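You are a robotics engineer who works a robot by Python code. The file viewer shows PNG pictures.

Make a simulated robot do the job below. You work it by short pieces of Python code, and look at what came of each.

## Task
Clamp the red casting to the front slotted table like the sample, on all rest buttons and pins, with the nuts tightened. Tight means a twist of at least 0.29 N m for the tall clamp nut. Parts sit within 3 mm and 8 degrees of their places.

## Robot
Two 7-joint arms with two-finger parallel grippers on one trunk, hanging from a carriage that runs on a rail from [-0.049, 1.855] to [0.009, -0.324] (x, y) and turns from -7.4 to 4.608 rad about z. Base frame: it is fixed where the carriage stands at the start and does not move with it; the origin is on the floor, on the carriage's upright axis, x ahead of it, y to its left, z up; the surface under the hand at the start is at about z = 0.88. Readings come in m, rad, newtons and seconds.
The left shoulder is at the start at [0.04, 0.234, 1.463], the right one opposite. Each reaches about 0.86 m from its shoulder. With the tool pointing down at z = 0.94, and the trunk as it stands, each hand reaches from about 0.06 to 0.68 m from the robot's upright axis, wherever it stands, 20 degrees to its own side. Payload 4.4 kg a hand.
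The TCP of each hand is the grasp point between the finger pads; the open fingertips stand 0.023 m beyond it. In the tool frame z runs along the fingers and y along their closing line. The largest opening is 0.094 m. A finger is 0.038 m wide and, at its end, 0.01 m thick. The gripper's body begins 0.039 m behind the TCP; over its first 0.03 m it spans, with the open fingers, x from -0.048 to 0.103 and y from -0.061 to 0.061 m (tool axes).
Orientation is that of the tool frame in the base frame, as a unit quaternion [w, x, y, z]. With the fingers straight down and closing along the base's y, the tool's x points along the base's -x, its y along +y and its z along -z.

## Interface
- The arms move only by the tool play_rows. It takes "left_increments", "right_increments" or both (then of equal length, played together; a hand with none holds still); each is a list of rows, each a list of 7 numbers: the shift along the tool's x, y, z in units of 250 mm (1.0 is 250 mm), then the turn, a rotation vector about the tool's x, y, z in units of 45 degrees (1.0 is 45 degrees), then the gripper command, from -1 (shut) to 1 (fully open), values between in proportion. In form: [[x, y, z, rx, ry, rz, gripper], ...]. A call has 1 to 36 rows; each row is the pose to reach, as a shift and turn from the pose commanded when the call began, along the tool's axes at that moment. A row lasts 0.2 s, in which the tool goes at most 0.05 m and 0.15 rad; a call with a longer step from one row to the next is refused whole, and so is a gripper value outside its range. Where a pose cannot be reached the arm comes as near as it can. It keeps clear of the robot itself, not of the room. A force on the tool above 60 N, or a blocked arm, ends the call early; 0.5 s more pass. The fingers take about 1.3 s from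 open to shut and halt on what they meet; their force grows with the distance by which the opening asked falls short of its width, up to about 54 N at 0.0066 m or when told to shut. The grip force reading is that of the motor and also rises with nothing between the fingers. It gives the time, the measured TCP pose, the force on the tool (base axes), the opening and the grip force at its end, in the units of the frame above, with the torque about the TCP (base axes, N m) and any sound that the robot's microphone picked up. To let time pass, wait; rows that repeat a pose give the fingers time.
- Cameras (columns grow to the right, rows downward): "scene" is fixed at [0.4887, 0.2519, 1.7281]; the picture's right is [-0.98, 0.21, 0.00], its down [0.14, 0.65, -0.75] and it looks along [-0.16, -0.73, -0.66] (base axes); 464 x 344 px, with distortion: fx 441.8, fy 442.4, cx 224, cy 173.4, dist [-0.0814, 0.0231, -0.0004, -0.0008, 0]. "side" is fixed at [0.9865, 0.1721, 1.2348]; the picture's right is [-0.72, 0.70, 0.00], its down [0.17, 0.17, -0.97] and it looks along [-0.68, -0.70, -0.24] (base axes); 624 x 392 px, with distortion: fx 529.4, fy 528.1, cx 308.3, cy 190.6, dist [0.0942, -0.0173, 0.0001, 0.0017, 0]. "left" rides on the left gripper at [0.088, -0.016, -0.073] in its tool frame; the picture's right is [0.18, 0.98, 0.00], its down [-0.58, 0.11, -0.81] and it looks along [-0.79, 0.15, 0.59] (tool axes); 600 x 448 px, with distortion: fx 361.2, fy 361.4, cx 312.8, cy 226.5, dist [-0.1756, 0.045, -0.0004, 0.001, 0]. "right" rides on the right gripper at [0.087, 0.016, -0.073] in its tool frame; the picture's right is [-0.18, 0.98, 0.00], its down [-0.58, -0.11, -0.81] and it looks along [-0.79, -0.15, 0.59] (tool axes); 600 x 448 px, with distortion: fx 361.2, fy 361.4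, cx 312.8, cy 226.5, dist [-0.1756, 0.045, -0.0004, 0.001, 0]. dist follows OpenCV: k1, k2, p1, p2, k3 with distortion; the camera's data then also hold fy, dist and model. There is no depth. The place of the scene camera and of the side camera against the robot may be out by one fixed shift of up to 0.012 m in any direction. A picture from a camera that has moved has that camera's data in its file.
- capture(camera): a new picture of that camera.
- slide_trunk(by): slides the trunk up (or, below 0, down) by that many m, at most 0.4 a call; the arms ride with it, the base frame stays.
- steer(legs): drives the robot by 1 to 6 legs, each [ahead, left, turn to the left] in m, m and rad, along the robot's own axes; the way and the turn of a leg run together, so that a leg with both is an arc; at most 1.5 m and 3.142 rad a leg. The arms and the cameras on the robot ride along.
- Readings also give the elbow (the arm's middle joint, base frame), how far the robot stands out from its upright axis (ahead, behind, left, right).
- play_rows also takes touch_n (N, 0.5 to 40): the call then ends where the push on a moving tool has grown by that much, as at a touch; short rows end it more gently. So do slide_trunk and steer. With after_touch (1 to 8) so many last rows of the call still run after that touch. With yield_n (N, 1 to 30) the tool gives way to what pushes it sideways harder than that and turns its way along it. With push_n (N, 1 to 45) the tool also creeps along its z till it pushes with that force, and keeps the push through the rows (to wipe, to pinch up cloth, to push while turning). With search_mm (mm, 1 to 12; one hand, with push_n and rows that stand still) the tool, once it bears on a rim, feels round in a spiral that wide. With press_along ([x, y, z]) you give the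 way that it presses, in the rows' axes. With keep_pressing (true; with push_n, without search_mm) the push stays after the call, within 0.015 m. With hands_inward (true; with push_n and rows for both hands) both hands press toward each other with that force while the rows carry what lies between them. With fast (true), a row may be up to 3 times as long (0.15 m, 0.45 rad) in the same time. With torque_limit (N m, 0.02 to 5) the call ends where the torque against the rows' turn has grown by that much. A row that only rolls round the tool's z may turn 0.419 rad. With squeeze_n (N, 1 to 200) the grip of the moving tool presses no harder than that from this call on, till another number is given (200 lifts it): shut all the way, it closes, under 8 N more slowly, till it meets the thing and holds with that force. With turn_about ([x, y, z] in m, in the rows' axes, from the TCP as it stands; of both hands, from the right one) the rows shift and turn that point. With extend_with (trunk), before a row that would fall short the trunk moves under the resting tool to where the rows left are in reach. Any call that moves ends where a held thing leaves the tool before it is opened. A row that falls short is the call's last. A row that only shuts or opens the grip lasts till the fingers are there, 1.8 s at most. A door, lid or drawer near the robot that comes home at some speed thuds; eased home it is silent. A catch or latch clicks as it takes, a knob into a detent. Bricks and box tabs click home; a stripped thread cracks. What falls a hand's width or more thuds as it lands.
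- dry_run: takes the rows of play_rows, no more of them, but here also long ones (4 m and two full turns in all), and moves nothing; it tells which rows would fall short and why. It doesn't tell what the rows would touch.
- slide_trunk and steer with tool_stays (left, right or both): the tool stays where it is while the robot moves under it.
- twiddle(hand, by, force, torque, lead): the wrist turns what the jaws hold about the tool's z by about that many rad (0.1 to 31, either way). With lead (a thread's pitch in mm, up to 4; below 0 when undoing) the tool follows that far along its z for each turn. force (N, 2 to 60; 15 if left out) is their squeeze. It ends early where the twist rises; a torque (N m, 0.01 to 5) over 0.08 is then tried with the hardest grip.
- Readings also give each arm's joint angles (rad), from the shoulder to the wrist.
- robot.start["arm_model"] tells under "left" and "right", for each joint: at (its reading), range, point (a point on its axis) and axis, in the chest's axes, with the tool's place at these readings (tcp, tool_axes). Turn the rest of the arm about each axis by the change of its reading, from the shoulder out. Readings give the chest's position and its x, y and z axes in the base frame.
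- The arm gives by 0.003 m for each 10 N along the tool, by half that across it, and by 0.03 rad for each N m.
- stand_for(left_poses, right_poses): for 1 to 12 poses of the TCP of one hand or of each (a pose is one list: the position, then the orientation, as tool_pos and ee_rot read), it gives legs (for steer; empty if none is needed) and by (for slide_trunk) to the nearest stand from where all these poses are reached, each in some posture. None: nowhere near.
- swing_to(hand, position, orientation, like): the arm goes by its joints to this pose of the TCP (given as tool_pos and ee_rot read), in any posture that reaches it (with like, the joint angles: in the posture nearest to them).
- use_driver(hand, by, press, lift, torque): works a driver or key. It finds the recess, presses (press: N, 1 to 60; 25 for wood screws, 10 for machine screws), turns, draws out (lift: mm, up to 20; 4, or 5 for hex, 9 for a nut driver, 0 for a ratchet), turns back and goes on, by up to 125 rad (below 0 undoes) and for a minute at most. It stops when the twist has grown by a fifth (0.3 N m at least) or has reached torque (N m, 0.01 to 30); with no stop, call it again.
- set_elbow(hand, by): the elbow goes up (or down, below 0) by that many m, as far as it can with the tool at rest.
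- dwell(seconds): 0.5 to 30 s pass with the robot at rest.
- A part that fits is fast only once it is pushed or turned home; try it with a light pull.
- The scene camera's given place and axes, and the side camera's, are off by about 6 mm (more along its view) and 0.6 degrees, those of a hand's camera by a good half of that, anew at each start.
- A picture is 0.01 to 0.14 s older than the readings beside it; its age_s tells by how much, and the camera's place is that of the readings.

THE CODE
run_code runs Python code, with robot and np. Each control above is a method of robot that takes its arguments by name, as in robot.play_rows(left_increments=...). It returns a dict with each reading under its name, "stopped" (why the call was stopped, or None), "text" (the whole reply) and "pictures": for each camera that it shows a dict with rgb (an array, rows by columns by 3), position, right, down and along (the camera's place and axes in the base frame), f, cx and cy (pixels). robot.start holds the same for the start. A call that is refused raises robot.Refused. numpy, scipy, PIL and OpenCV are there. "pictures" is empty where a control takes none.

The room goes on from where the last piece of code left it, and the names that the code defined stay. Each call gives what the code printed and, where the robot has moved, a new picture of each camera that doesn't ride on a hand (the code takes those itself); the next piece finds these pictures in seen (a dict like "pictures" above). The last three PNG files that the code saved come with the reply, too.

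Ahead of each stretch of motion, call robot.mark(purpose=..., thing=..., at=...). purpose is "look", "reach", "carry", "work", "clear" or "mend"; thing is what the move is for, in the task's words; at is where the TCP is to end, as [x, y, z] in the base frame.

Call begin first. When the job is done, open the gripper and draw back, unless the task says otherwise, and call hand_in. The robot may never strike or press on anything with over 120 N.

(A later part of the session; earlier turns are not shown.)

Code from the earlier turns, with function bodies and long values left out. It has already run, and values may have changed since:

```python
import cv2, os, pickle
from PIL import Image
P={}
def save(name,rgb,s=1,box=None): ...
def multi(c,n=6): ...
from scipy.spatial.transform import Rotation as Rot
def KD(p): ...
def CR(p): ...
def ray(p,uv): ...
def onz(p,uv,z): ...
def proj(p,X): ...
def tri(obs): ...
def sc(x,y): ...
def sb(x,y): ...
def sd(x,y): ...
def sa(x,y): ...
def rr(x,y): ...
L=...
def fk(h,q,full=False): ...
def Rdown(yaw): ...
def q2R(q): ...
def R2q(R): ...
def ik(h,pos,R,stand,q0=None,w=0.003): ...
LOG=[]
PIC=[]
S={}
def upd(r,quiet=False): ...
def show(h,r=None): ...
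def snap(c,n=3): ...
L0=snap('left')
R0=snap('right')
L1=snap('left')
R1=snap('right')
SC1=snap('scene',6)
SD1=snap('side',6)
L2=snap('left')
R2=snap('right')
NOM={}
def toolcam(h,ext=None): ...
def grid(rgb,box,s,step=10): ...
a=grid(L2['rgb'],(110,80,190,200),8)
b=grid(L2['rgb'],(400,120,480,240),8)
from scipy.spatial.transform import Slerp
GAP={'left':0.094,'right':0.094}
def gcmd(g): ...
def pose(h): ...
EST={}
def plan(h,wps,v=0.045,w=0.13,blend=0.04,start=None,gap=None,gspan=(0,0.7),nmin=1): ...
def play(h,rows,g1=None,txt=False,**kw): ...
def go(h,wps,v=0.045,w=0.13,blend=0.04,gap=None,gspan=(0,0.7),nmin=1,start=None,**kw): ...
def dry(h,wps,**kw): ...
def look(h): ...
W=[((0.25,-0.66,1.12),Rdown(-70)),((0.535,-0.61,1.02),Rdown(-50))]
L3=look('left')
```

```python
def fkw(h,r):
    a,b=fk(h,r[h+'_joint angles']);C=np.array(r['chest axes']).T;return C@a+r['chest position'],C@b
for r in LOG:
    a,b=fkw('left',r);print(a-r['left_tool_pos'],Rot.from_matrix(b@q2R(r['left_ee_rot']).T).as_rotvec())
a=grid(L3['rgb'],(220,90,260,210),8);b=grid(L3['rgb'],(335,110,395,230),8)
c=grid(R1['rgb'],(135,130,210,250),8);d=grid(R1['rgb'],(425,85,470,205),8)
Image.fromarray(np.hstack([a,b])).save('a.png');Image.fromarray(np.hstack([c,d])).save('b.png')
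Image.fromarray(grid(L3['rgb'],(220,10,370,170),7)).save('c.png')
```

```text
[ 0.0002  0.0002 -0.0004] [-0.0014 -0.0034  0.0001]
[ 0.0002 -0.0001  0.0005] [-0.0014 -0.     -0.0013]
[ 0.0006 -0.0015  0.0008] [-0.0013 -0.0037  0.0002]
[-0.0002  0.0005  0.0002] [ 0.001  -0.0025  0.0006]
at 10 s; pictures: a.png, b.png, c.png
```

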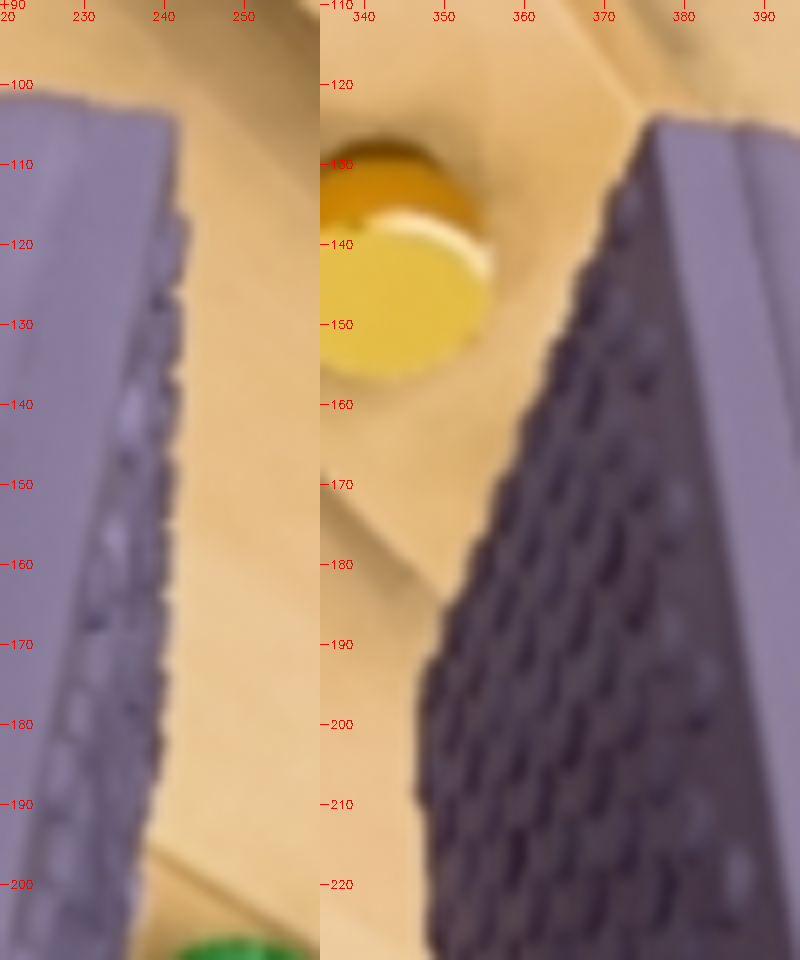

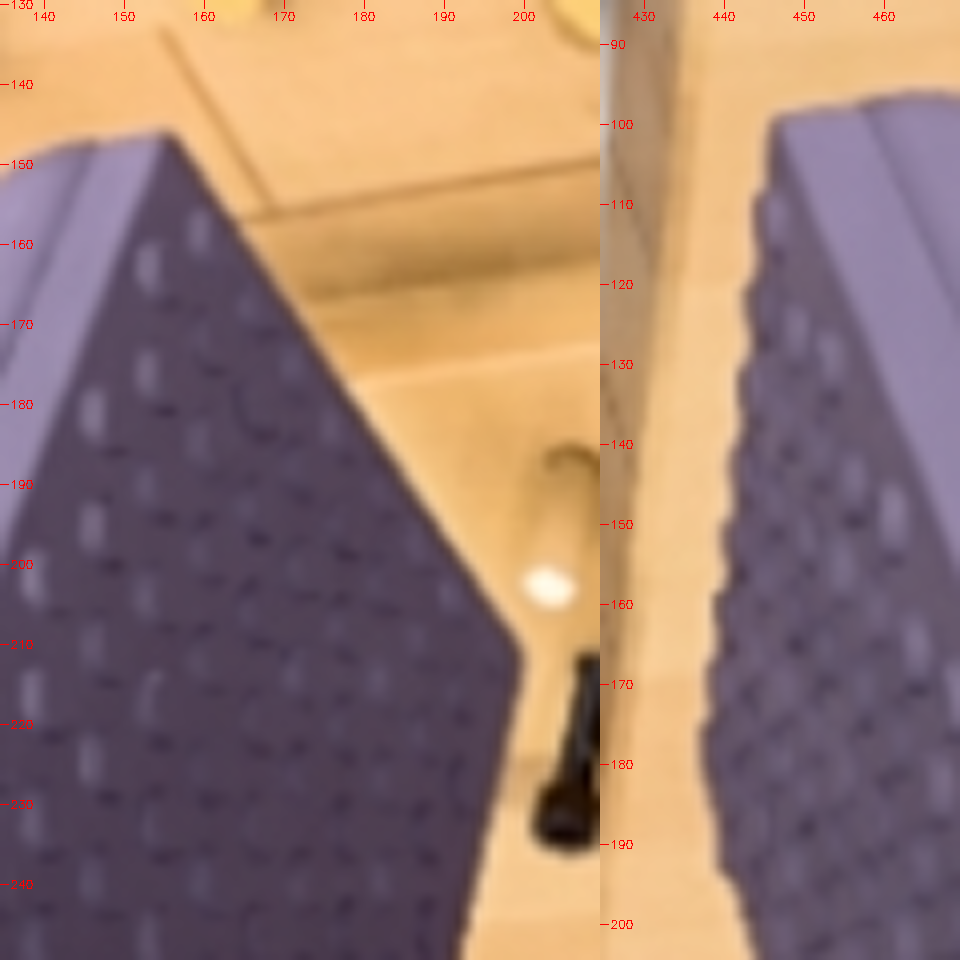

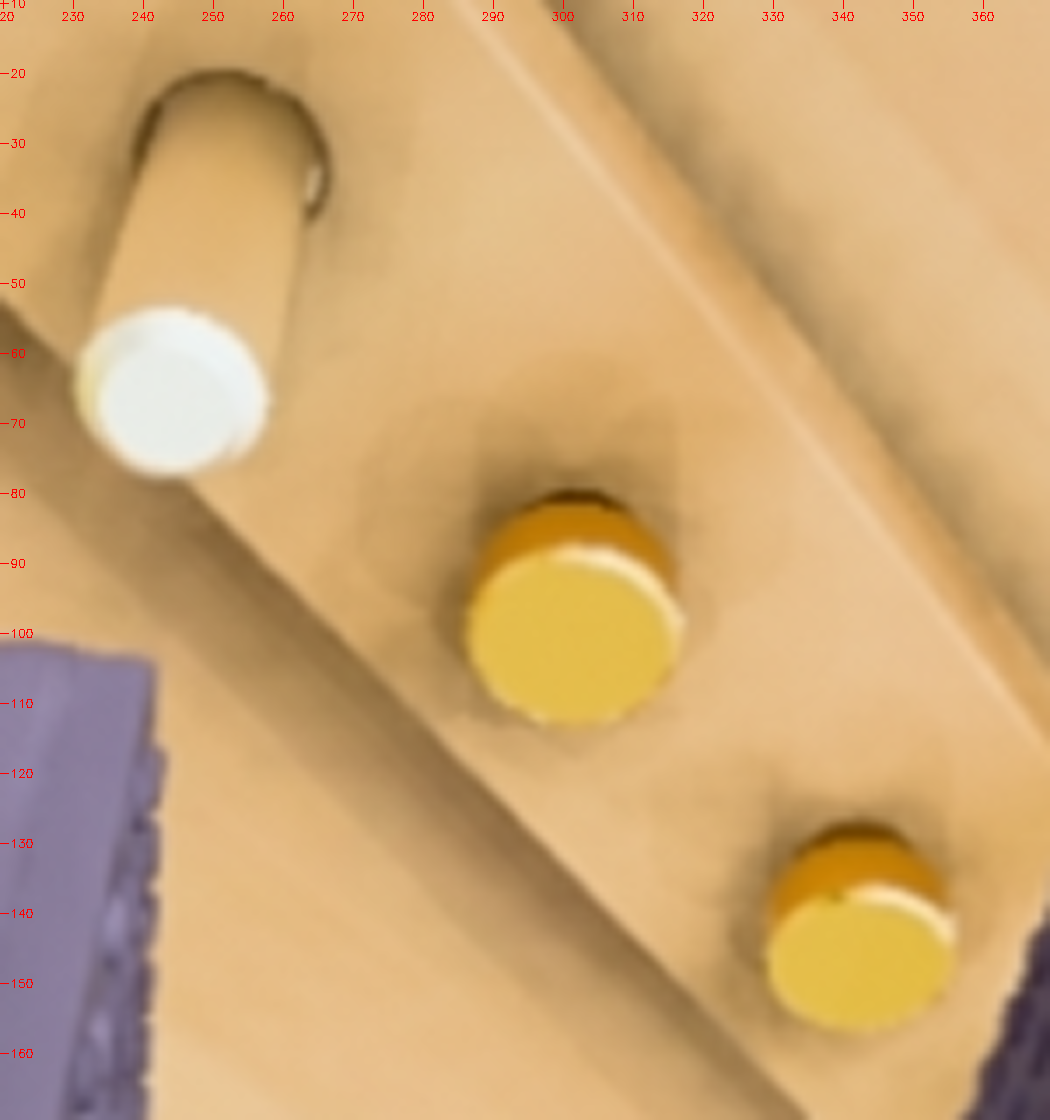

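```python
from scipy.sparse import lil_matrix
def setpose(p,r):
    h=p['cam'];t,M=NOM[h];R2_=CR(p).T@M;tp2=p['position']-R2_@t
    a,b=fkw(h,r)
    p['tpm']=0.4*tp2+0.4*p['tp']+0.2*a;p['tRm']=Rot.from_matrix([R2_,p['tR'],b]).mean([.45,.4,.15]).as_matrix()
NOM['left']=(np.array([0.0877,-0.016,-0.0733]),NOM['left'][1]);NOM['right']=(np.array([0.0874,0.016,-0.073]),NOM['right'][1])
for p,i in((L0,0),(R0,0),(L1,1),(R1,1),(L2,2),(R2,2),(L3,3)): setpose(p,LOG[i])
def look(h):
    p=snap(h);setpose(p,S);EST[h]=(len(LOG),p['tpm'],p['tRm']);print('pic',p['id'],p['tpm']);return p
OBS=[];FOBS=[]
def ob(p,s,sig=0.6,**k):
    for n,uv in k.items():
        OBS[:]=[o for o in OBS if not(o[0]==p['id'] and o[1]==n)]
        OBS.append((p['id'],n,(np.array(uv,float)+.5)/s-.5,sig))
for k,v in L.items():
    for p,uv in v:
        q=SC1 if p is P['scene'] else SD1 if p is P['side'] else R0
        if k in('spr2',) and q is SC1: uv=((523+.5)/3-.5,(774+.5)/3-.5)
        ob(q,1,0.4 if q is not R0 else .6,**{k:uv})
ob(L1,2,h_e=(1063,169),h_d=(1108,109),h_c=(1183,91),h_a=(1155,199),slot3=(1014,179),pinB=(1088,429),rackhole=(1186,393),snut2=(784,564),w1=(648,348),strapB=(507,322))
ob(L1,1,nut3=(330+528.5/8-.5,50+213.5/8-.5),spr3=(330+235.5/8-.5,50+792.5/8-.5))
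ob(SC1,3,0.4,strapB=(992,459),snut3=(600,369),scast=(663,377),spin1=(698,402),spin2=(638,411))
ob(SD1,1,0.4,snut3=sa(475,592)[1],scast=sa(712,578)[1],spin2=sa(662,685)[1])
ob(L2,2,snut2=(1006,288),snut3=(1172,331),spin1=(1094,193),scast=(1134,263))
ob(L3,1,0.4,pinA=(243.5,66.7),btn3=(301.2,101.3),btn2=(342.3,147))
ob(L3,2,spr1=(498,459),bolt1top=(149,442))
FOBS=[('left',.0941,1,-1,(154.5,93.8),.5),('left',.0941,-1,-1,(167.5,178),1.5),('left',.0941,1,1,(451,137.3),.5),('left',.0941,-1,1,(409.5,205.8),.6),
('left',.0406,1,-1,(242,104),.5),('left',.0406,1,1,(376,123.8),.5),('left',.0406,-1,1,(347.5,198),2),
('right',.0937,1,-1,(156,145.5),.5),('right',.0937,-1,-1,(200.2,212),.6),('right',.0937,1,1,(446,99.2),.5),('right',.0937,-1,1,(437.5,179),1.5)]
LM={};CAL={c:np.zeros(6) for c in('left','right','scene','side')};DP={};FG=np.array([0.001,0.019,0.023]);ZPRI={}
def ext(h,c=None):
    c=CAL[h] if c is None else c;t,M=NOM[h];return t+c[:3],M@Rot.from_rotvec(c[3:]).as_matrix().T
def tpose(p,d=None):
    d=DP.get(p['id'],np.zeros(6)) if d is None else d
    return p['tpm']+d[:3],Rot.from_rotvec(d[3:]).as_matrix()@p['tRm']
def cam(p,c=None,d=None):
    h=p['cam'];c=CAL[h] if c is None else c;o={k:p[k] for k in('f','fy','cx','cy','dist','rgb')}
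    if h in('scene','side'):
        M=CR(p)@Rot.from_rotvec(c[3:]).as_matrix().T;pos=p['position']+c[:3]
    else:
        t,M=ext(h,c);tp,R=tpose(p,d);pos=tp+R@t;M=M@R.T
    o.update(position=pos,right=M[0],down=M[1],along=M[2]);return o
def BA(verbose=True,thr=1.5):
    global FG
    cnt={}
    for o in OBS: cnt.setdefault(o[1],[]).append(o)
    names=[n for n in cnt if len(cnt[n])>1 or n in ZPRI];ni={n:i for i,n in enumerate(names)}
    for n in names:
        if n not in LM: LM[n]=tri([(cam(PIC[o[0]]),o[2]) for o in cnt[n]])[0] if len(cnt[n])>1 else onz(cam(PIC[cnt[n][0][0]]),cnt[n][0][2],ZPRI[n][0])
    by={}
    for o in OBS:
        if o[1] in ni: by.setdefault(o[0],[]).append(o)
    hp=[i for i in by if PIC[i]['cam'] in('left','right')];cs=list(CAL)
    x0=np.r_[np.ravel([CAL[c] for c in cs]),FG,np.ravel([DP.get(i,np.zeros(6)) for i in hp]),np.ravel([LM[n] for n in names])]
    oL=27+6*len(hp)
    def f(x,sp=None):
        C={c:x[6*i:6*i+6] for i,c in enumerate(cs)};fg=x[24:27];X=x[oL:].reshape(-1,3);res=[];dep=[]
        for i,os_ in by.items():
            p=PIC[i];j=hp.index(i) if i in hp else None;d=x[27+6*j:33+6*j] if j is not None else None
            e=(proj(cam(p,C[p['cam']],d),X[[ni[o[1]] for o in os_]])-[o[2] for o in os_])/np.array([o[3] for o in os_])[:,None]
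            e=e/np.sqrt(np.sqrt(1+(e**2).sum(1,keepdims=True)/4));res.append(e.ravel())
            if sp is not None:
                ci=cs.index(p['cam'])
                for o in os_: dep+=[list(range(6*ci,6*ci+6))+(list(range(27+6*j,33+6*j)) if j is not None else [])+list(range(oL+3*ni[o[1]],oL+3*ni[o[1]]+3))]*2
        for h in('left','right'):
            fo=[o for o in FOBS if o[0]==h];ci=cs.index(h)
            res.append(((proj(toolcam(h,ext(h,C[h])),[[o[2]*fg[1],o[3]*(o[1]/2+fg[0]),fg[2]] for o in fo])-[o[4] for o in fo])/np.array([o[5] for o in fo])[:,None]).ravel())
            dep+=[list(range(6*ci,6*ci+6))+[24,25,26]]*(2*len(fo))
        res.append(x[:24]/np.r_[[.0025]*3,[.005]*3,[.0025]*3,[.005]*3,[.007]*3,[.008]*3,[.007]*3,[.008]*3]);res.append((fg-[.0005,.019,.023])/[.0015,.0007,.0005])
        res.append((x[27:oL].reshape(-1,6)/np.r_[[.0004]*3,[.001]*3]).ravel());dep+=[[i] for i in range(oL)]
        for n,(z,s) in ZPRI.items():
            if n in ni: res.append([(X[ni[n],2]-z)/s]);dep.append([oL+3*ni[n]+2])
        if sp is not None: sp+=dep
        return np.concatenate(res)
    dep=[];r0=f(x0,dep);Sp=lil_matrix((len(r0),len(x0)),dtype=int)
    for i,d in enumerate(dep): Sp[i,d]=1
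    from scipy.optimize._numdiff import approx_derivative,group_columns
    Sp=Sp.tocsr();gr=group_columns(Sp);x=x0.copy()
    for it in range(8):
        r=f(x);J=approx_derivative(f,x,method='2-point',abs_step=1e-7,f0=r,sparsity=(Sp,gr)).toarray();H=J.T@J
        dx=-np.linalg.solve(H+1e-3*np.eye(len(x)),J.T@r);x+=dx
        if np.abs(dx).max()<1e-5:break
    sd_=np.sqrt(np.diag(np.linalg.inv(H+1e-3*np.eye(len(x)))))
    for i,c in enumerate(cs):
        CAL[c]=x[6*i:6*i+6]
        if verbose: print(c,np.round(CAL[c]*1000,1),'+-',np.round(sd_[6*i:6*i+6]*1000,1))
    FG=x[24:27]
    for j,i in enumerate(hp): DP[i]=x[27+6*j:33+6*j]
    for n in names: LM[n]=x[oL+3*ni[n]:oL+3*ni[n]+3]
    print('FG',FG,'chi',(f(x)**2).sum().round(1),len(r)-len(x))
    for o in OBS:
        if o[1] in ni:
            e=proj(cam(PIC[o[0]]),LM[o[1]])-o[2]
            if np.linalg.norm(e)>thr: print('  res',o[0],o[1],e.round(1))
BA()
for n in LM: print(n,LM[n])
```

```text
left [-1.6  4.   3.2 -3.3 -4.7  2. ] +- [0.5 0.3 0.7 1.8 2.6 1.6]
right [-0.7  3.8  3.8 -2.1 -7.1  2.8] +- [0.5 0.3 0.6 2.2 2.3 1.8]
scene [ 6.6 13.1  5.9 -1.7 -5.8 -3.6] +- [3.8 2.5 4.2 3.3 2.7 2.3]
side [ 3.   7.2  5.4 -0.2 -3.5  0.7] +- [3.  2.2 2.9 2.9 2.9 2.3]
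FG [0.001  0.0186 0.0228] chi 71.2 123
btn1 [ 0.657  -0.6458  0.9102]
btn2 [ 0.6124 -0.6434  0.9107]
btn3 [ 0.5676 -0.6408  0.9105]
pinA [ 0.5225 -0.6379  0.9338]
pinB [ 0.3856 -0.6649  0.9257]
rackhole [ 0.4776 -0.6346  0.8973]
bolt1top [ 0.5128 -0.8172  0.9456]
bolt2top [ 0.4791 -0.5535  0.9474]
bolt3top [ 0.4427 -0.4959  0.9475]
cast [ 0.6749 -0.4665  0.9225]
casth1 [ 0.6397 -0.4683  0.8944]
casth2 [ 0.692  -0.4346  0.8949]
spr1 [ 0.6459 -0.775   0.9   ]
spr2 [ 0.4765 -0.3951  0.9018]
spr3 [ 0.0858 -0.6385  0.899 ]
h_a [ 0.2959 -0.4949  0.9081]
h_b [ 0.2931 -0.4584  0.9082]
h_c [ 0.2618 -0.4392  0.9083]
h_d [ 0.2307 -0.46    0.9082]
h_e [ 0.2302 -0.4968  0.9083]
slot1 [ 0.319  -0.5061  0.9087]
slot2 [ 0.2594 -0.4129  0.9077]
slot3 [ 0.2065 -0.5099  0.9099]
nut1 [-0.0155 -0.4276  0.8939]
nut2 [-0.0657 -0.4434  0.8938]
nut3 [ 0.0931 -0.5387  0.8924]
w1 [ 0.0601 -0.7085  0.8812]
w2 [ 0.0345 -0.3391  0.882 ]
ring [ 0.0605 -0.3649  0.8909]
straphole [ 0.0831 -0.4253  0.9036]
snut1 [ 0.2701 -0.7493  0.9582]
snut2 [ 0.2138 -0.8518  0.9584]
strapB [-0.0375 -0.6845  0.9023]
snut3 [ 0.3322 -0.8485  0.9585]
scast [ 0.2717 -0.8167  0.958 ]
spin1 [ 0.2406 -0.7985  0.9356]
spin2 [ 0.303  -0.7988  0.9343]
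at 10 s; pictures: none, as the robot has not moved
```

```python
def overlay(p,items,box=None,s=2,name=None):
    c=cam(p);box=box or (0,0,p['rgb'].shape[1],p['rgb'].shape[0]);box=[int(b) for b in box]
    box=[max(box[0],0),max(box[1],0),min(box[2],p['rgb'].shape[1]),min(box[3],p['rgb'].shape[0])]
    im=grid(p['rgb'],box,s,10 if s>=4 else 50)
    for it in items:
        X=np.array(LM[it] if isinstance(it,str) else it,float)
        uv=(proj(c,X.reshape(-1,3))-box[:2]+.5)*s-.5
        for u in uv:
            if np.abs(u).max()<1e4: cv2.circle(im,(int(round(u[0])),int(round(u[1]))),2 if len(uv)==1 else 1,(0,0,255),-1)
    if name: Image.fromarray(im).save(name)
    return im
def circ(c,r,n=36,R=np.eye(3)):
    a=np.linspace(0,2*np.pi,n,endpoint=False);return np.array(c)+r*np.c_[np.cos(a),np.sin(a),0*a]@R.T
def around(p,X,w,h=None):
    u=proj(cam(p),X);h=h or w;return (u[0]-w,u[1]-h,u[0]+w,u[1]+h)
b=LM['btn3']
go('left',[((b[0],b[1],0.975),Rdown(-90)),((b[0],b[1],0.952),None)],gap=0.032,v=0.035)
L4=look('left');overlay(L4,['btn1','btn2','btn3','pinA','rackhole','pinB','spr1','bolt1top'],name='a.png')
overlay(L4,[circ(b,.007)],around(L4,b,50),8,'b.png');
```

```text
t=12.6 stop=None left pos=[0.5637, -0.6395, 0.9499] yaw=-90.0 z=[ 0.003  0.    -1.   ] F=[0.1, -0.2, 0.1] T=[-0.01, 0.02, 0.01] gap=0.0326 gf=0.1 q=[0.901, 1.241, -1.791, 1.47, 1.375, -0.705, 0.295] chest=[0.0073, -0.3087, 1.4626]
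    ["left joints allow a turn about the tool's z of: [3.316, -2.618]"]
pic 9 [ 0.5631 -0.6395  0.9496]
at 13 s; pictures: scene, side, a.png, b.png
```

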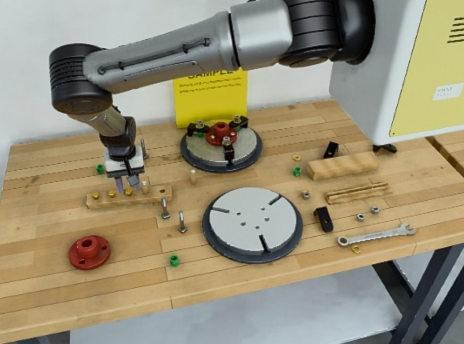

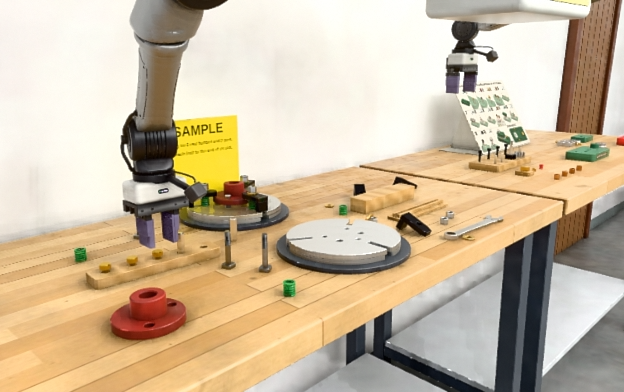

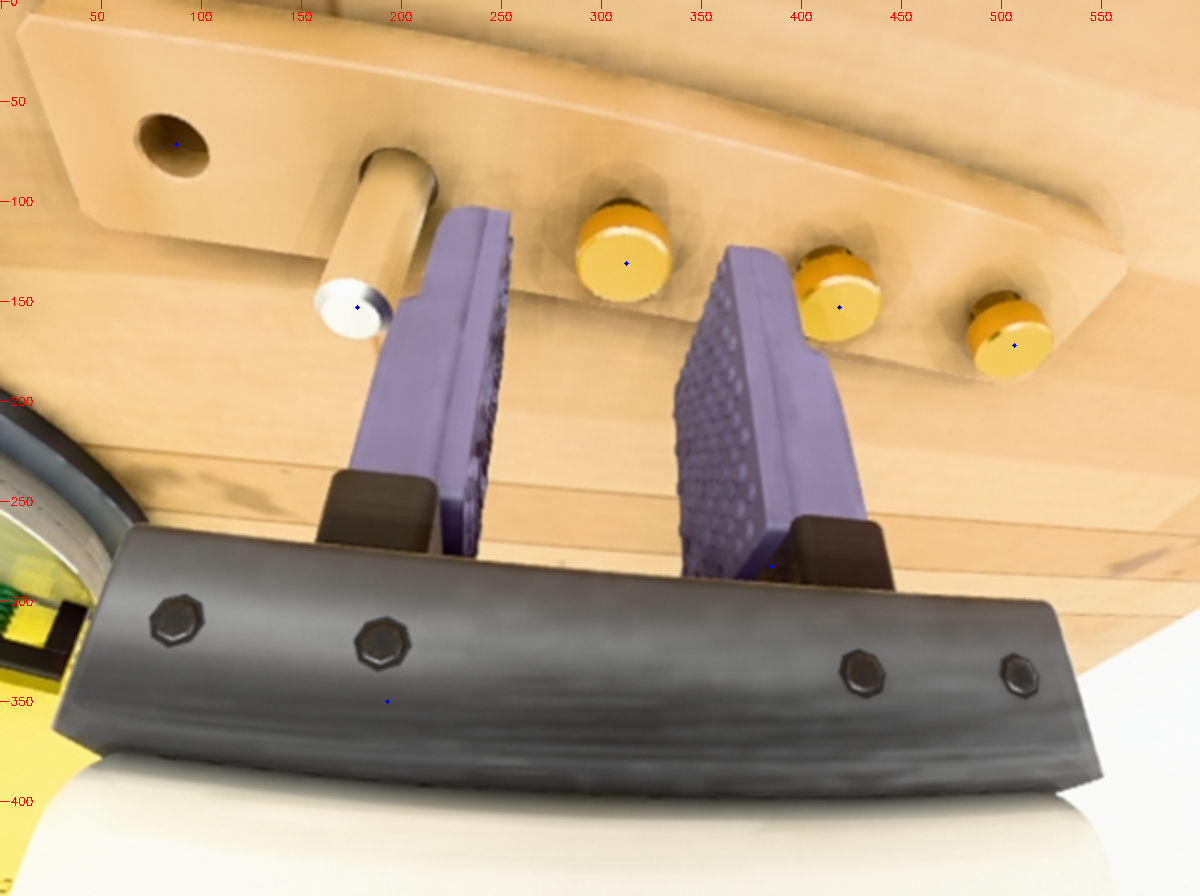

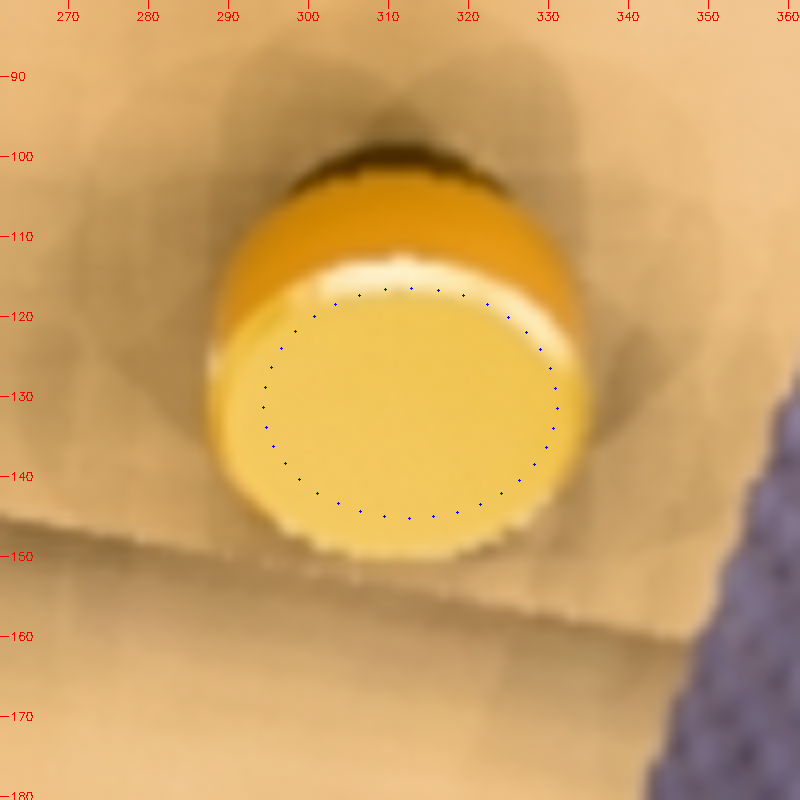

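```python
ob(L4,1,0.5,btn3=(311.3,133.2))
ob(L4,2,btn2=(836,312),btn1=(1012,350),pinA=(351,314),rackhole=(172,147))
FOBS+=[('left',.0326,1,-1,(255.3,105.3),.6),('left',.0326,1,1,(364,122.2),.6)]
BA()
for n in['btn1','btn2','btn3','pinA','rackhole']: print(n,LM[n])
b=LM['btn3'];pa=LM['pinA'];rz=LM['rackhole'][2]
a=overlay(L4,[circ(b,.008),circ(b-[0,0,.008],.009),circ([b[0],b[1],rz],.005)],around(L4,b,40,50),8)
c=overlay(L4,[circ(pa,.005),circ([pa[0],pa[1],rz],.006)],(145,60,230,180),8)
Image.fromarray(a).save('a.png');Image.fromarray(c).save('b.png')
overlay(SD1,[b,circ(b-[0,0,.008],.009),circ([b[0],b[1],rz],.005)],around(SD1,b,25,18),20,'c.png');
```

```text
left [-1.4  4.   3.3 -3.4 -6.1  1.7] +- [0.4 0.2 0.6 1.6 2.3 1.4]
right [-0.6  3.8  3.9 -1.6 -8.   3. ] +- [0.4 0.3 0.6 2.  2.  1.7]
scene [ 6.  12.4  5.6 -2.1 -6.3 -4. ] +- [3.8 2.4 4.1 3.2 2.7 2.2]
side [ 2.   6.3  5.9 -0.7 -4.3  0.4] +- [2.8 2.  2.8 2.8 2.7 2.3]
FG [0.001  0.0186 0.0228] chi 76.1 137
btn1 [ 0.6564 -0.6459  0.9114]
btn2 [ 0.6117 -0.6434  0.9118]
btn3 [ 0.5671 -0.6408  0.9113]
pinA [ 0.522  -0.6377  0.9352]
rackhole [ 0.4774 -0.6344  0.8981]
at 13 s; pictures: a.png, b.png, c.png
```

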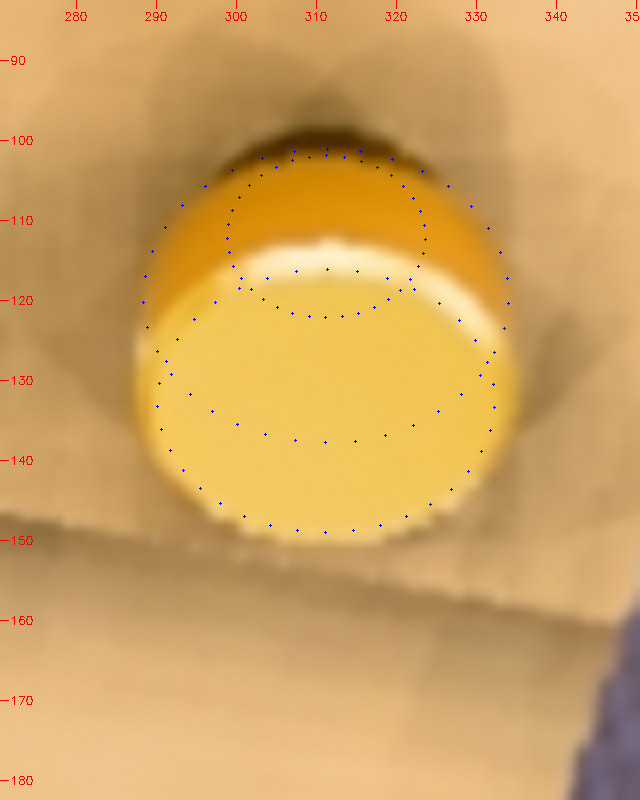

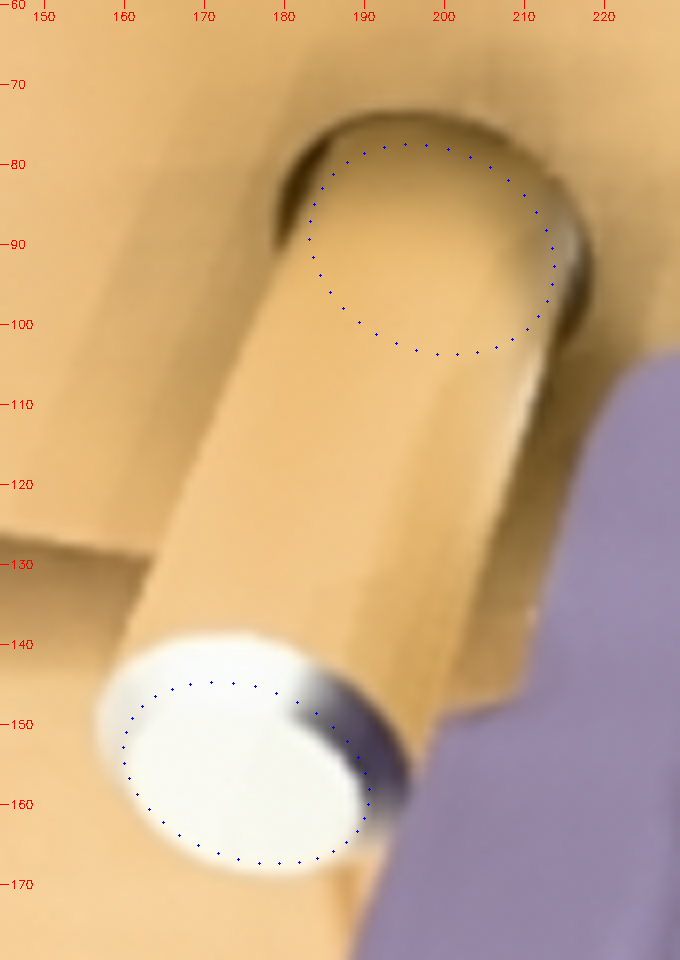

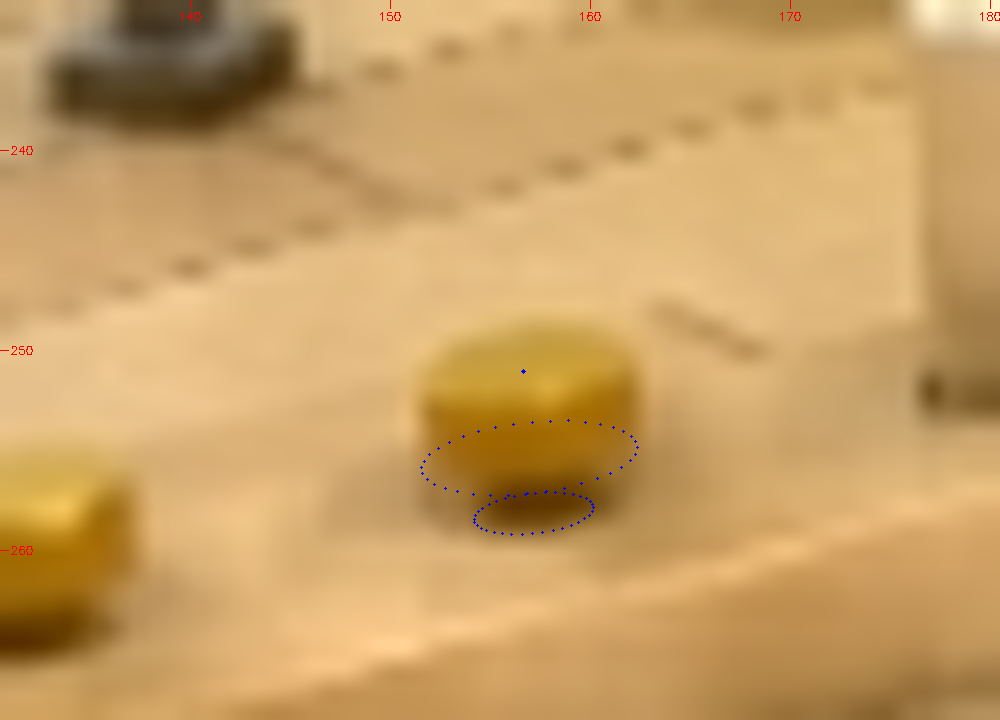

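```python
def useBA(p):
    a,b=tpose(p);EST[p['cam']]=(len(LOG),a,b)
def grip(h,g,**kw):
    r=play(h,[[0,0,0,0,0,0,gcmd(g)]],g,**kw);return r
useBA(L4)
b=LM['btn3'];ZT=0.0228
go('left',[((b[0],b[1],b[2]+ZT+0.004),None),((b[0],b[1],b[2]+ZT-0.006),Rdown(-90))],v=0.015,gap=0.028)
L5=look('left')
print('button in tool',L5['tRm'].T@(b-L5['tpm']))
overlay(L5,[circ(b,.008),circ(b-[0,0,.008],.009)],around(L5,b,70,70),6,'a.png');
```

```text
t=13.6 stop=None left pos=[0.5687, -0.6403, 0.9291] yaw=-90.0 z=[ 0.01  -0.001 -1.   ] F=[0.7, 0.8, -0.3] T=[0.02, -0.02, -0.02] gap=0.0284 gf=0.1 q=[0.864, 1.197, -1.791, 1.395, 1.393, -0.668, 0.271] chest=[0.0073, -0.3087, 1.4626]
    ["left joints allow a turn about the tool's z of: [3.316, -2.793]"]
pic 10 [ 0.5683 -0.6405  0.9287]
button in tool [-0.0002 -0.0013  0.0173]
at 14 s; pictures: scene, side, a.png
```

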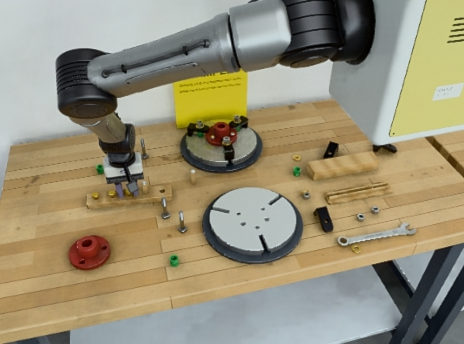

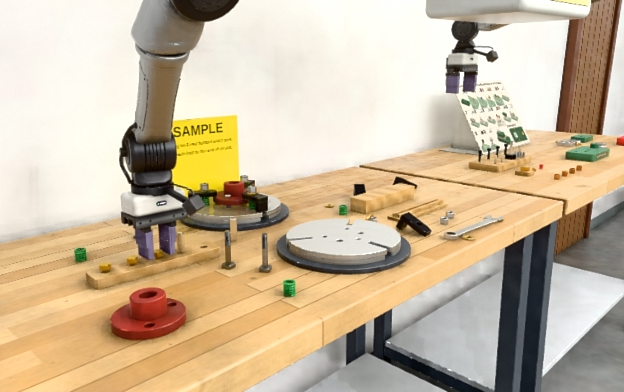

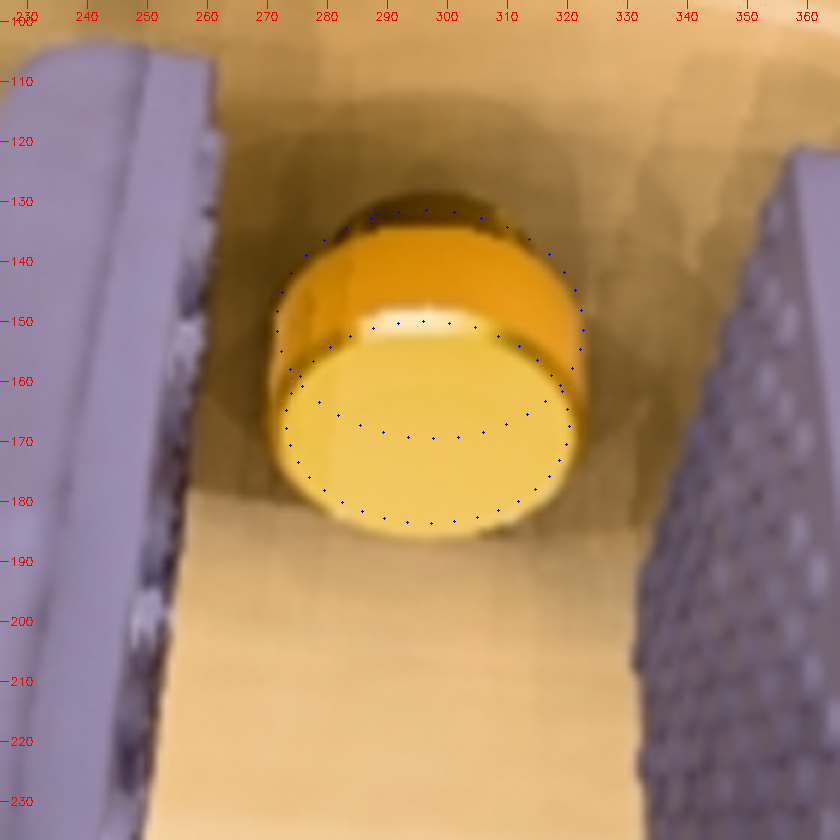

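```python
ob(L5,1,0.5,btn3=(296.6,169.0))
# commanded pose, rebuilt from the three moves so far
def step(C,Mp,MR,Tp,TR): return C[0]+C[1]@MR.T@(np.array(Tp)-Mp),C[1]@MR.T@TR
M0=(np.array(LOG[2]['left_tool_pos']),q2R(LOG[2]['left_ee_rot']))
C=(L2['tpm'],Rdown(np.degrees(-1.5218)))
C=step(C,*M0,(0.535,-0.61,1.02),Rdown(-50));print(L3['tpm']-C[0],Rot.from_matrix(L3['tRm']@C[1].T).as_rotvec())
C=step(C,L3['tpm'],L3['tRm'],(0.5676,-0.6408,0.952),Rdown(-90));print(L4['tpm']-C[0],Rot.from_matrix(L4['tRm']@C[1].T).as_rotvec())
C=step(C,*tpose(L4),(b[0],b[1],b[2]+ZT-0.006),Rdown(-90));print(L5['tpm']-C[0],Rot.from_matrix(L5['tRm']@C[1].T).as_rotvec(),C[1][:,2])
CMD={'left':C,'right':(R2['tpm'],Rdown(np.degrees(-1.5218)))}
def play(h,rows,g1=None,**kw):
    r=upd(robot.play_rows(**{h+'_increments':rows},**kw))
    if g1 is not None: GAP[h]=g1
    c,R=CMD[h];l=np.array(rows[-1]);CMD[h]=(c+R@l[:3]*.25,R@Rot.from_rotvec(l[3:6]*np.pi/4).as_matrix())
    if r['stopped'] or 'push_n' in kw or 'yield_n' in kw:
        CMD[h]=(np.array(r[h+'_tool_pos']),CMD[h][1])
    show(h);print('    err',(np.array(r[h+'_tool_pos'])-CMD[h][0]).round(4),Rot.from_matrix(q2R(r[h+'_ee_rot'])@CMD[h][1].T).as_rotvec().round(3))
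    known=('time','left_','right_','trunk travel','robot x','stands out','chest','left joints allow','right joints allow')
    ex=[l for l in r['text'].split('\n') if not l.startswith(known)]
    if ex: print('   ',ex)
    return r
d=[0,-0.001/.25,0,0,0,0]
play('left',[d+[gcmd(0.024)],d+[-1]],0.0,squeeze_n=30)
L6=look('left')
overlay(L6,[circ(b,.008),circ(b-[0,0,.008],.009)],around(L6,b,70,70),6,'a.png');
```

```text
[ 0.0031 -0.0021  0.003 ] [ 0.0016  0.0045 -0.0027]
[-0.0018 -0.0008  0.0004] [ 0.0025  0.0039 -0.0029]
[-0.0006 -0.0002  0.0007] [ 0.0016 -0.0052 -0.0023] [ 0.0039 -0.0025 -1.    ]
t=14.8 stop=None left pos=[0.5674, -0.6405, 0.9291] yaw=-90.0 z=[ 0.003  0.    -1.   ] F=[0.5, -0.4, 1.3] T=[0.0, 0.0, -0.02] gap=0.0165 gf=25.7 q=[0.864, 1.197, -1.789, 1.391, 1.408, -0.668, 0.257] chest=[0.0073, -0.3087, 1.4626]
    err [-0.0005 -0.0002  0.0011] [ 0.003  0.001 -0.003]
pic 11 [ 0.5677 -0.6406  0.9288]
at 15 s; pictures: scene, side, a.png
```

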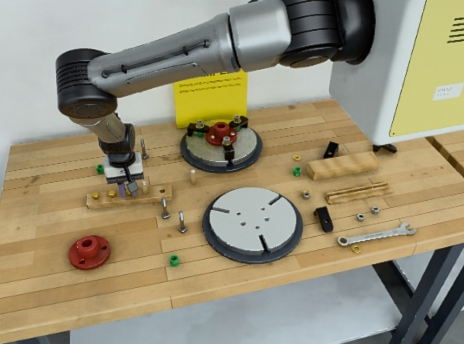

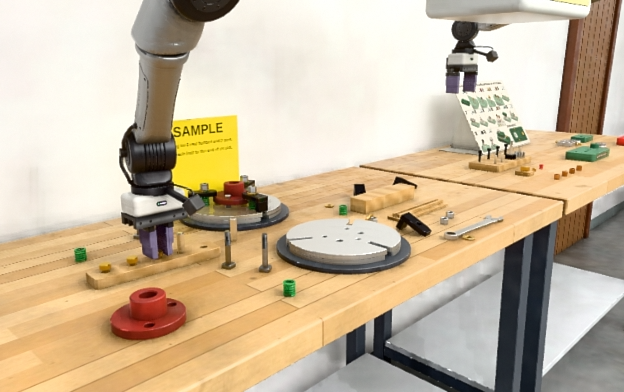

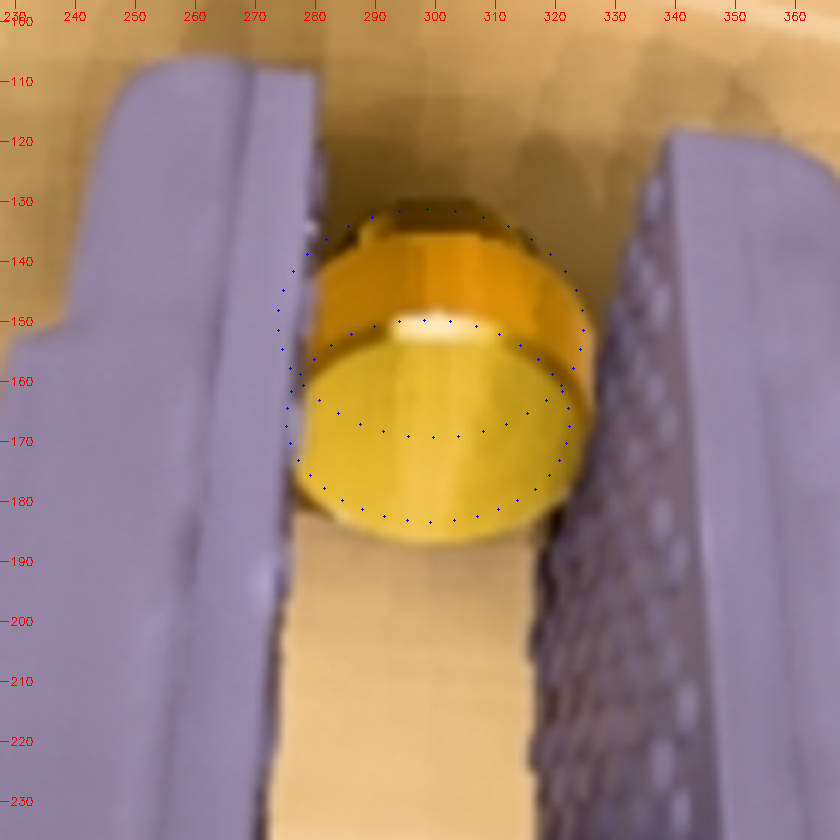

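```python
def goc(h,wps,**kw): return go(h,wps,start=CMD[h],**kw)
hc=LM['h_c']
robot.mark(purpose='carry',thing='rest button',at=[float(hc[0]),float(hc[1]),0.934])
c=CMD['left'][0]
goc('left',[((c[0],c[1],1.015),Rdown(-90)),((hc[0],hc[1],1.015),None),((hc[0],hc[1],0.975),None)],blend=0.045)
L7=look('left');overlay(L7,['h_a','h_b','h_c','h_d','h_e','slot1','slot3','pinB'],name='a.png')
overlay(L7,['h_a','h_b','h_c','h_d','h_e'],(200,50,420,210),6,'b.png');
```

```text
t=17.8 stop=None left pos=[0.2585, -0.4407, 0.9756] yaw=-90.0 z=[ 0.003  0.    -1.   ] F=[-0.5, -0.2, -0.6] T=[0.02, -0.01, 0.05] gap=0.0165 gf=25.5 q=[0.585, 1.03, -1.894, 2.311, 0.321, -1.225, 1.581] chest=[0.0069, -0.3083, 1.4633]
    err [-0.0031 -0.0013  0.0006] [ 0.    -0.003  0.   ]
pic 12 [ 0.259  -0.4407  0.9753]
at 18 s; pictures: scene, side, a.png, b.png
```

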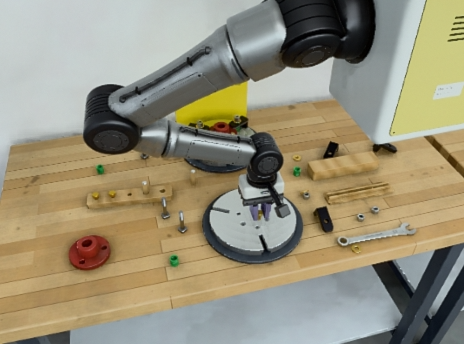

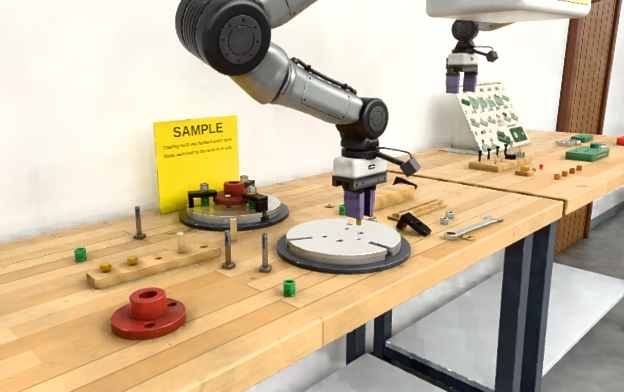

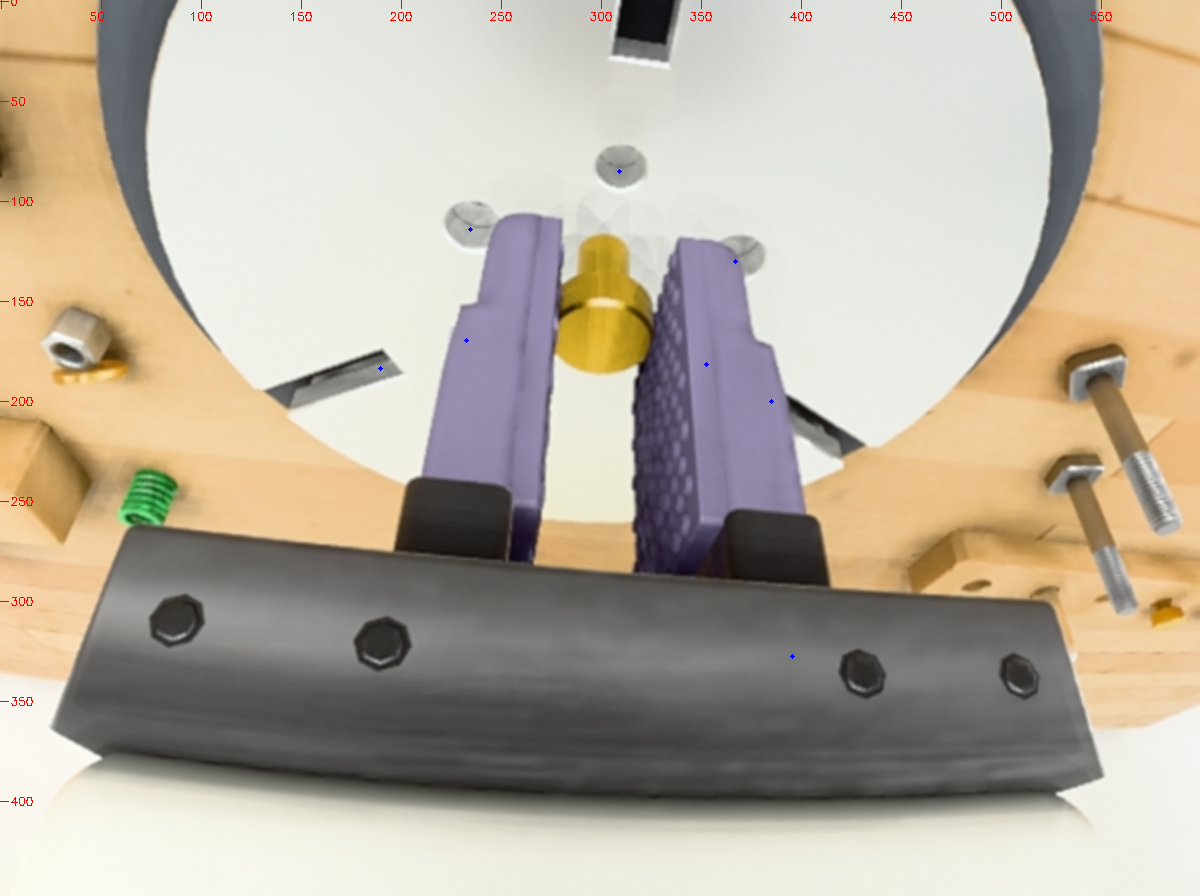

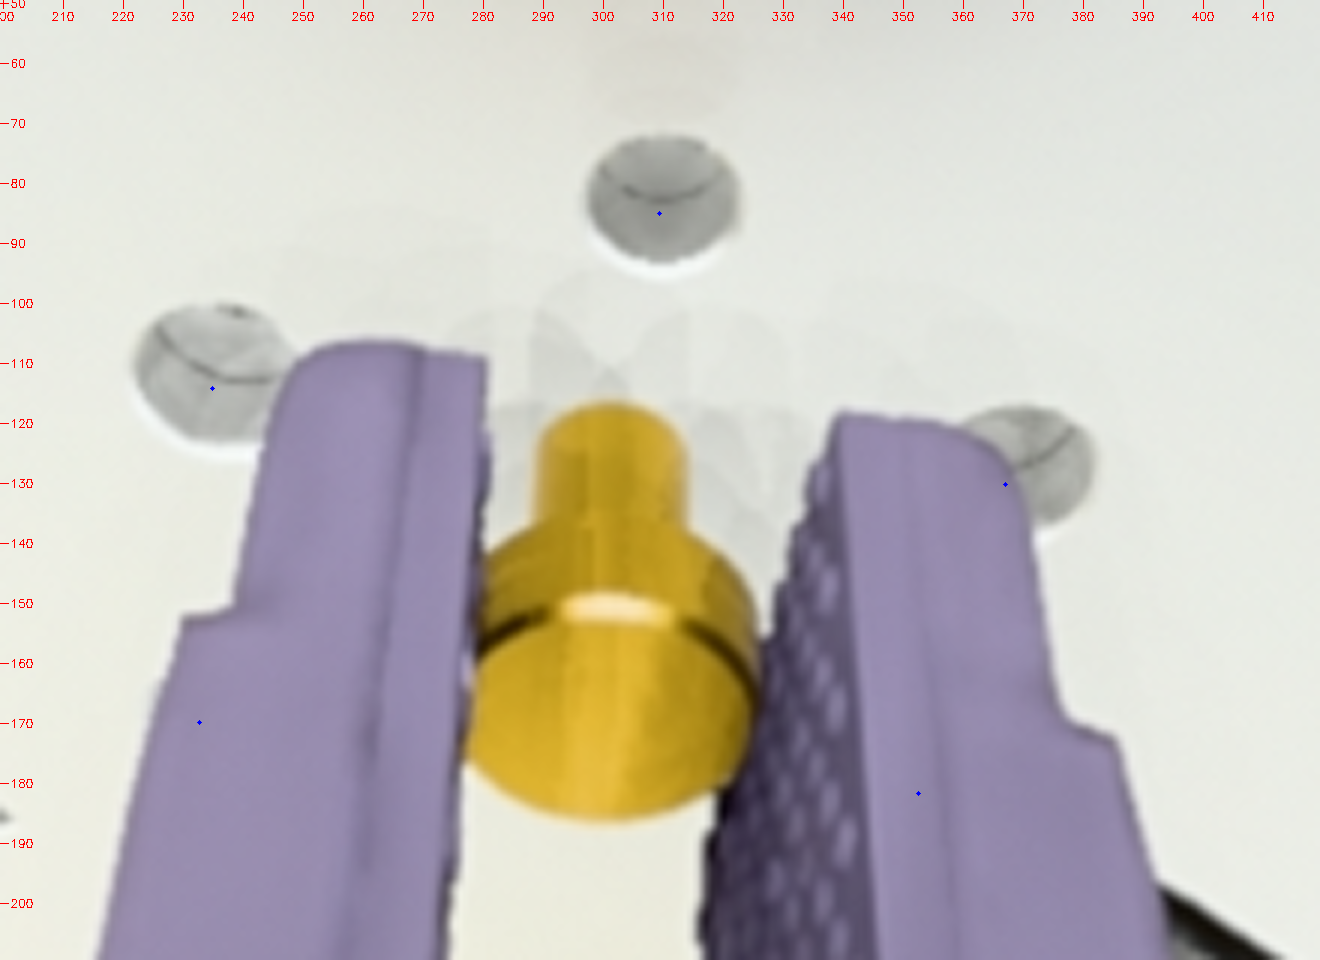

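```python
OBS[:]=[o for o in OBS if not o[1].startswith('slot')]
ob(L7,1,0.4,h_c=(310,83.7));ob(L7,1,0.7,h_d=(235.7,112.8),h_b=(370.3,128))
ob(L7,2,1.0,nut3=(66,351),bolt3top=(1168,527),bolt2top=(1127,609),rackhole=(977,585))
FOBS+=[('left',.0165,1,-1,(280.7,108.7),.6),('left',.0165,1,1,(339.3,117.9),.6)]
BA()
for n in['h_a','h_b','h_c','h_d','h_e','btn3']: print(n,LM[n])
tp,tR=tpose(L5);bt=tR.T@(LM['btn3']-tp);print('before grip',bt)
def intool(h,uv,z):
    return onz(toolcam(h,ext(h)),uv,z)
bt=intool('left',(300.8,169.3),bt[2]);print('held',bt)
tp,tR=tpose(L7);print('hole in tool',tR.T@(LM['h_c']-tp),tp)
def T2W(p,X): a,R=tpose(p);return np.array(X)@R.T+a
overlay(L7,[T2W(L7,circ(bt,.008)),T2W(L7,circ(bt+[0,0,.008],.009)),T2W(L7,circ(bt+[0,0,.026],.0045)),circ(LM['h_c'],.0065),circ(LM['h_d'],.0075),circ(LM['h_b'],.0075)],(210,60,390,200),7,'a.png');
```

```text
left [-1.4  4.   3.2 -3.5 -6.1  1.3] +- [0.4 0.2 0.6 1.4 2.1 1.3]
right [-0.5  3.9  3.9 -1.5 -8.2  2.9] +- [0.4 0.3 0.6 2.  2.  1.7]
scene [ 6.8 13.5  4.6 -3.2 -6.3 -4.8] +- [3.6 2.3 3.2 2.8 2.5 2.1]
side [ 2.6  6.4  5.3 -1.6 -4.4 -0.3] +- [2.3 1.8 2.6 2.5 2.  2.1]
FG [0.001  0.0186 0.0228] chi 76.3 152
h_a [ 0.2959 -0.4948  0.9086]
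h_b [ 0.2941 -0.457   0.9093]
h_c [ 0.2619 -0.4391  0.9086]
h_d [ 0.2308 -0.4599  0.9084]
h_e [ 0.2302 -0.4966  0.9087]
btn3 [ 0.5671 -0.6408  0.9115]
before grip [-0.0004 -0.0013  0.0169]
held [-0.0004  0.0001  0.0169]
hole in tool [0.0018 0.0027 0.0668] [ 0.259  -0.4409  0.9755]
at 18 s; pictures: a.png
```

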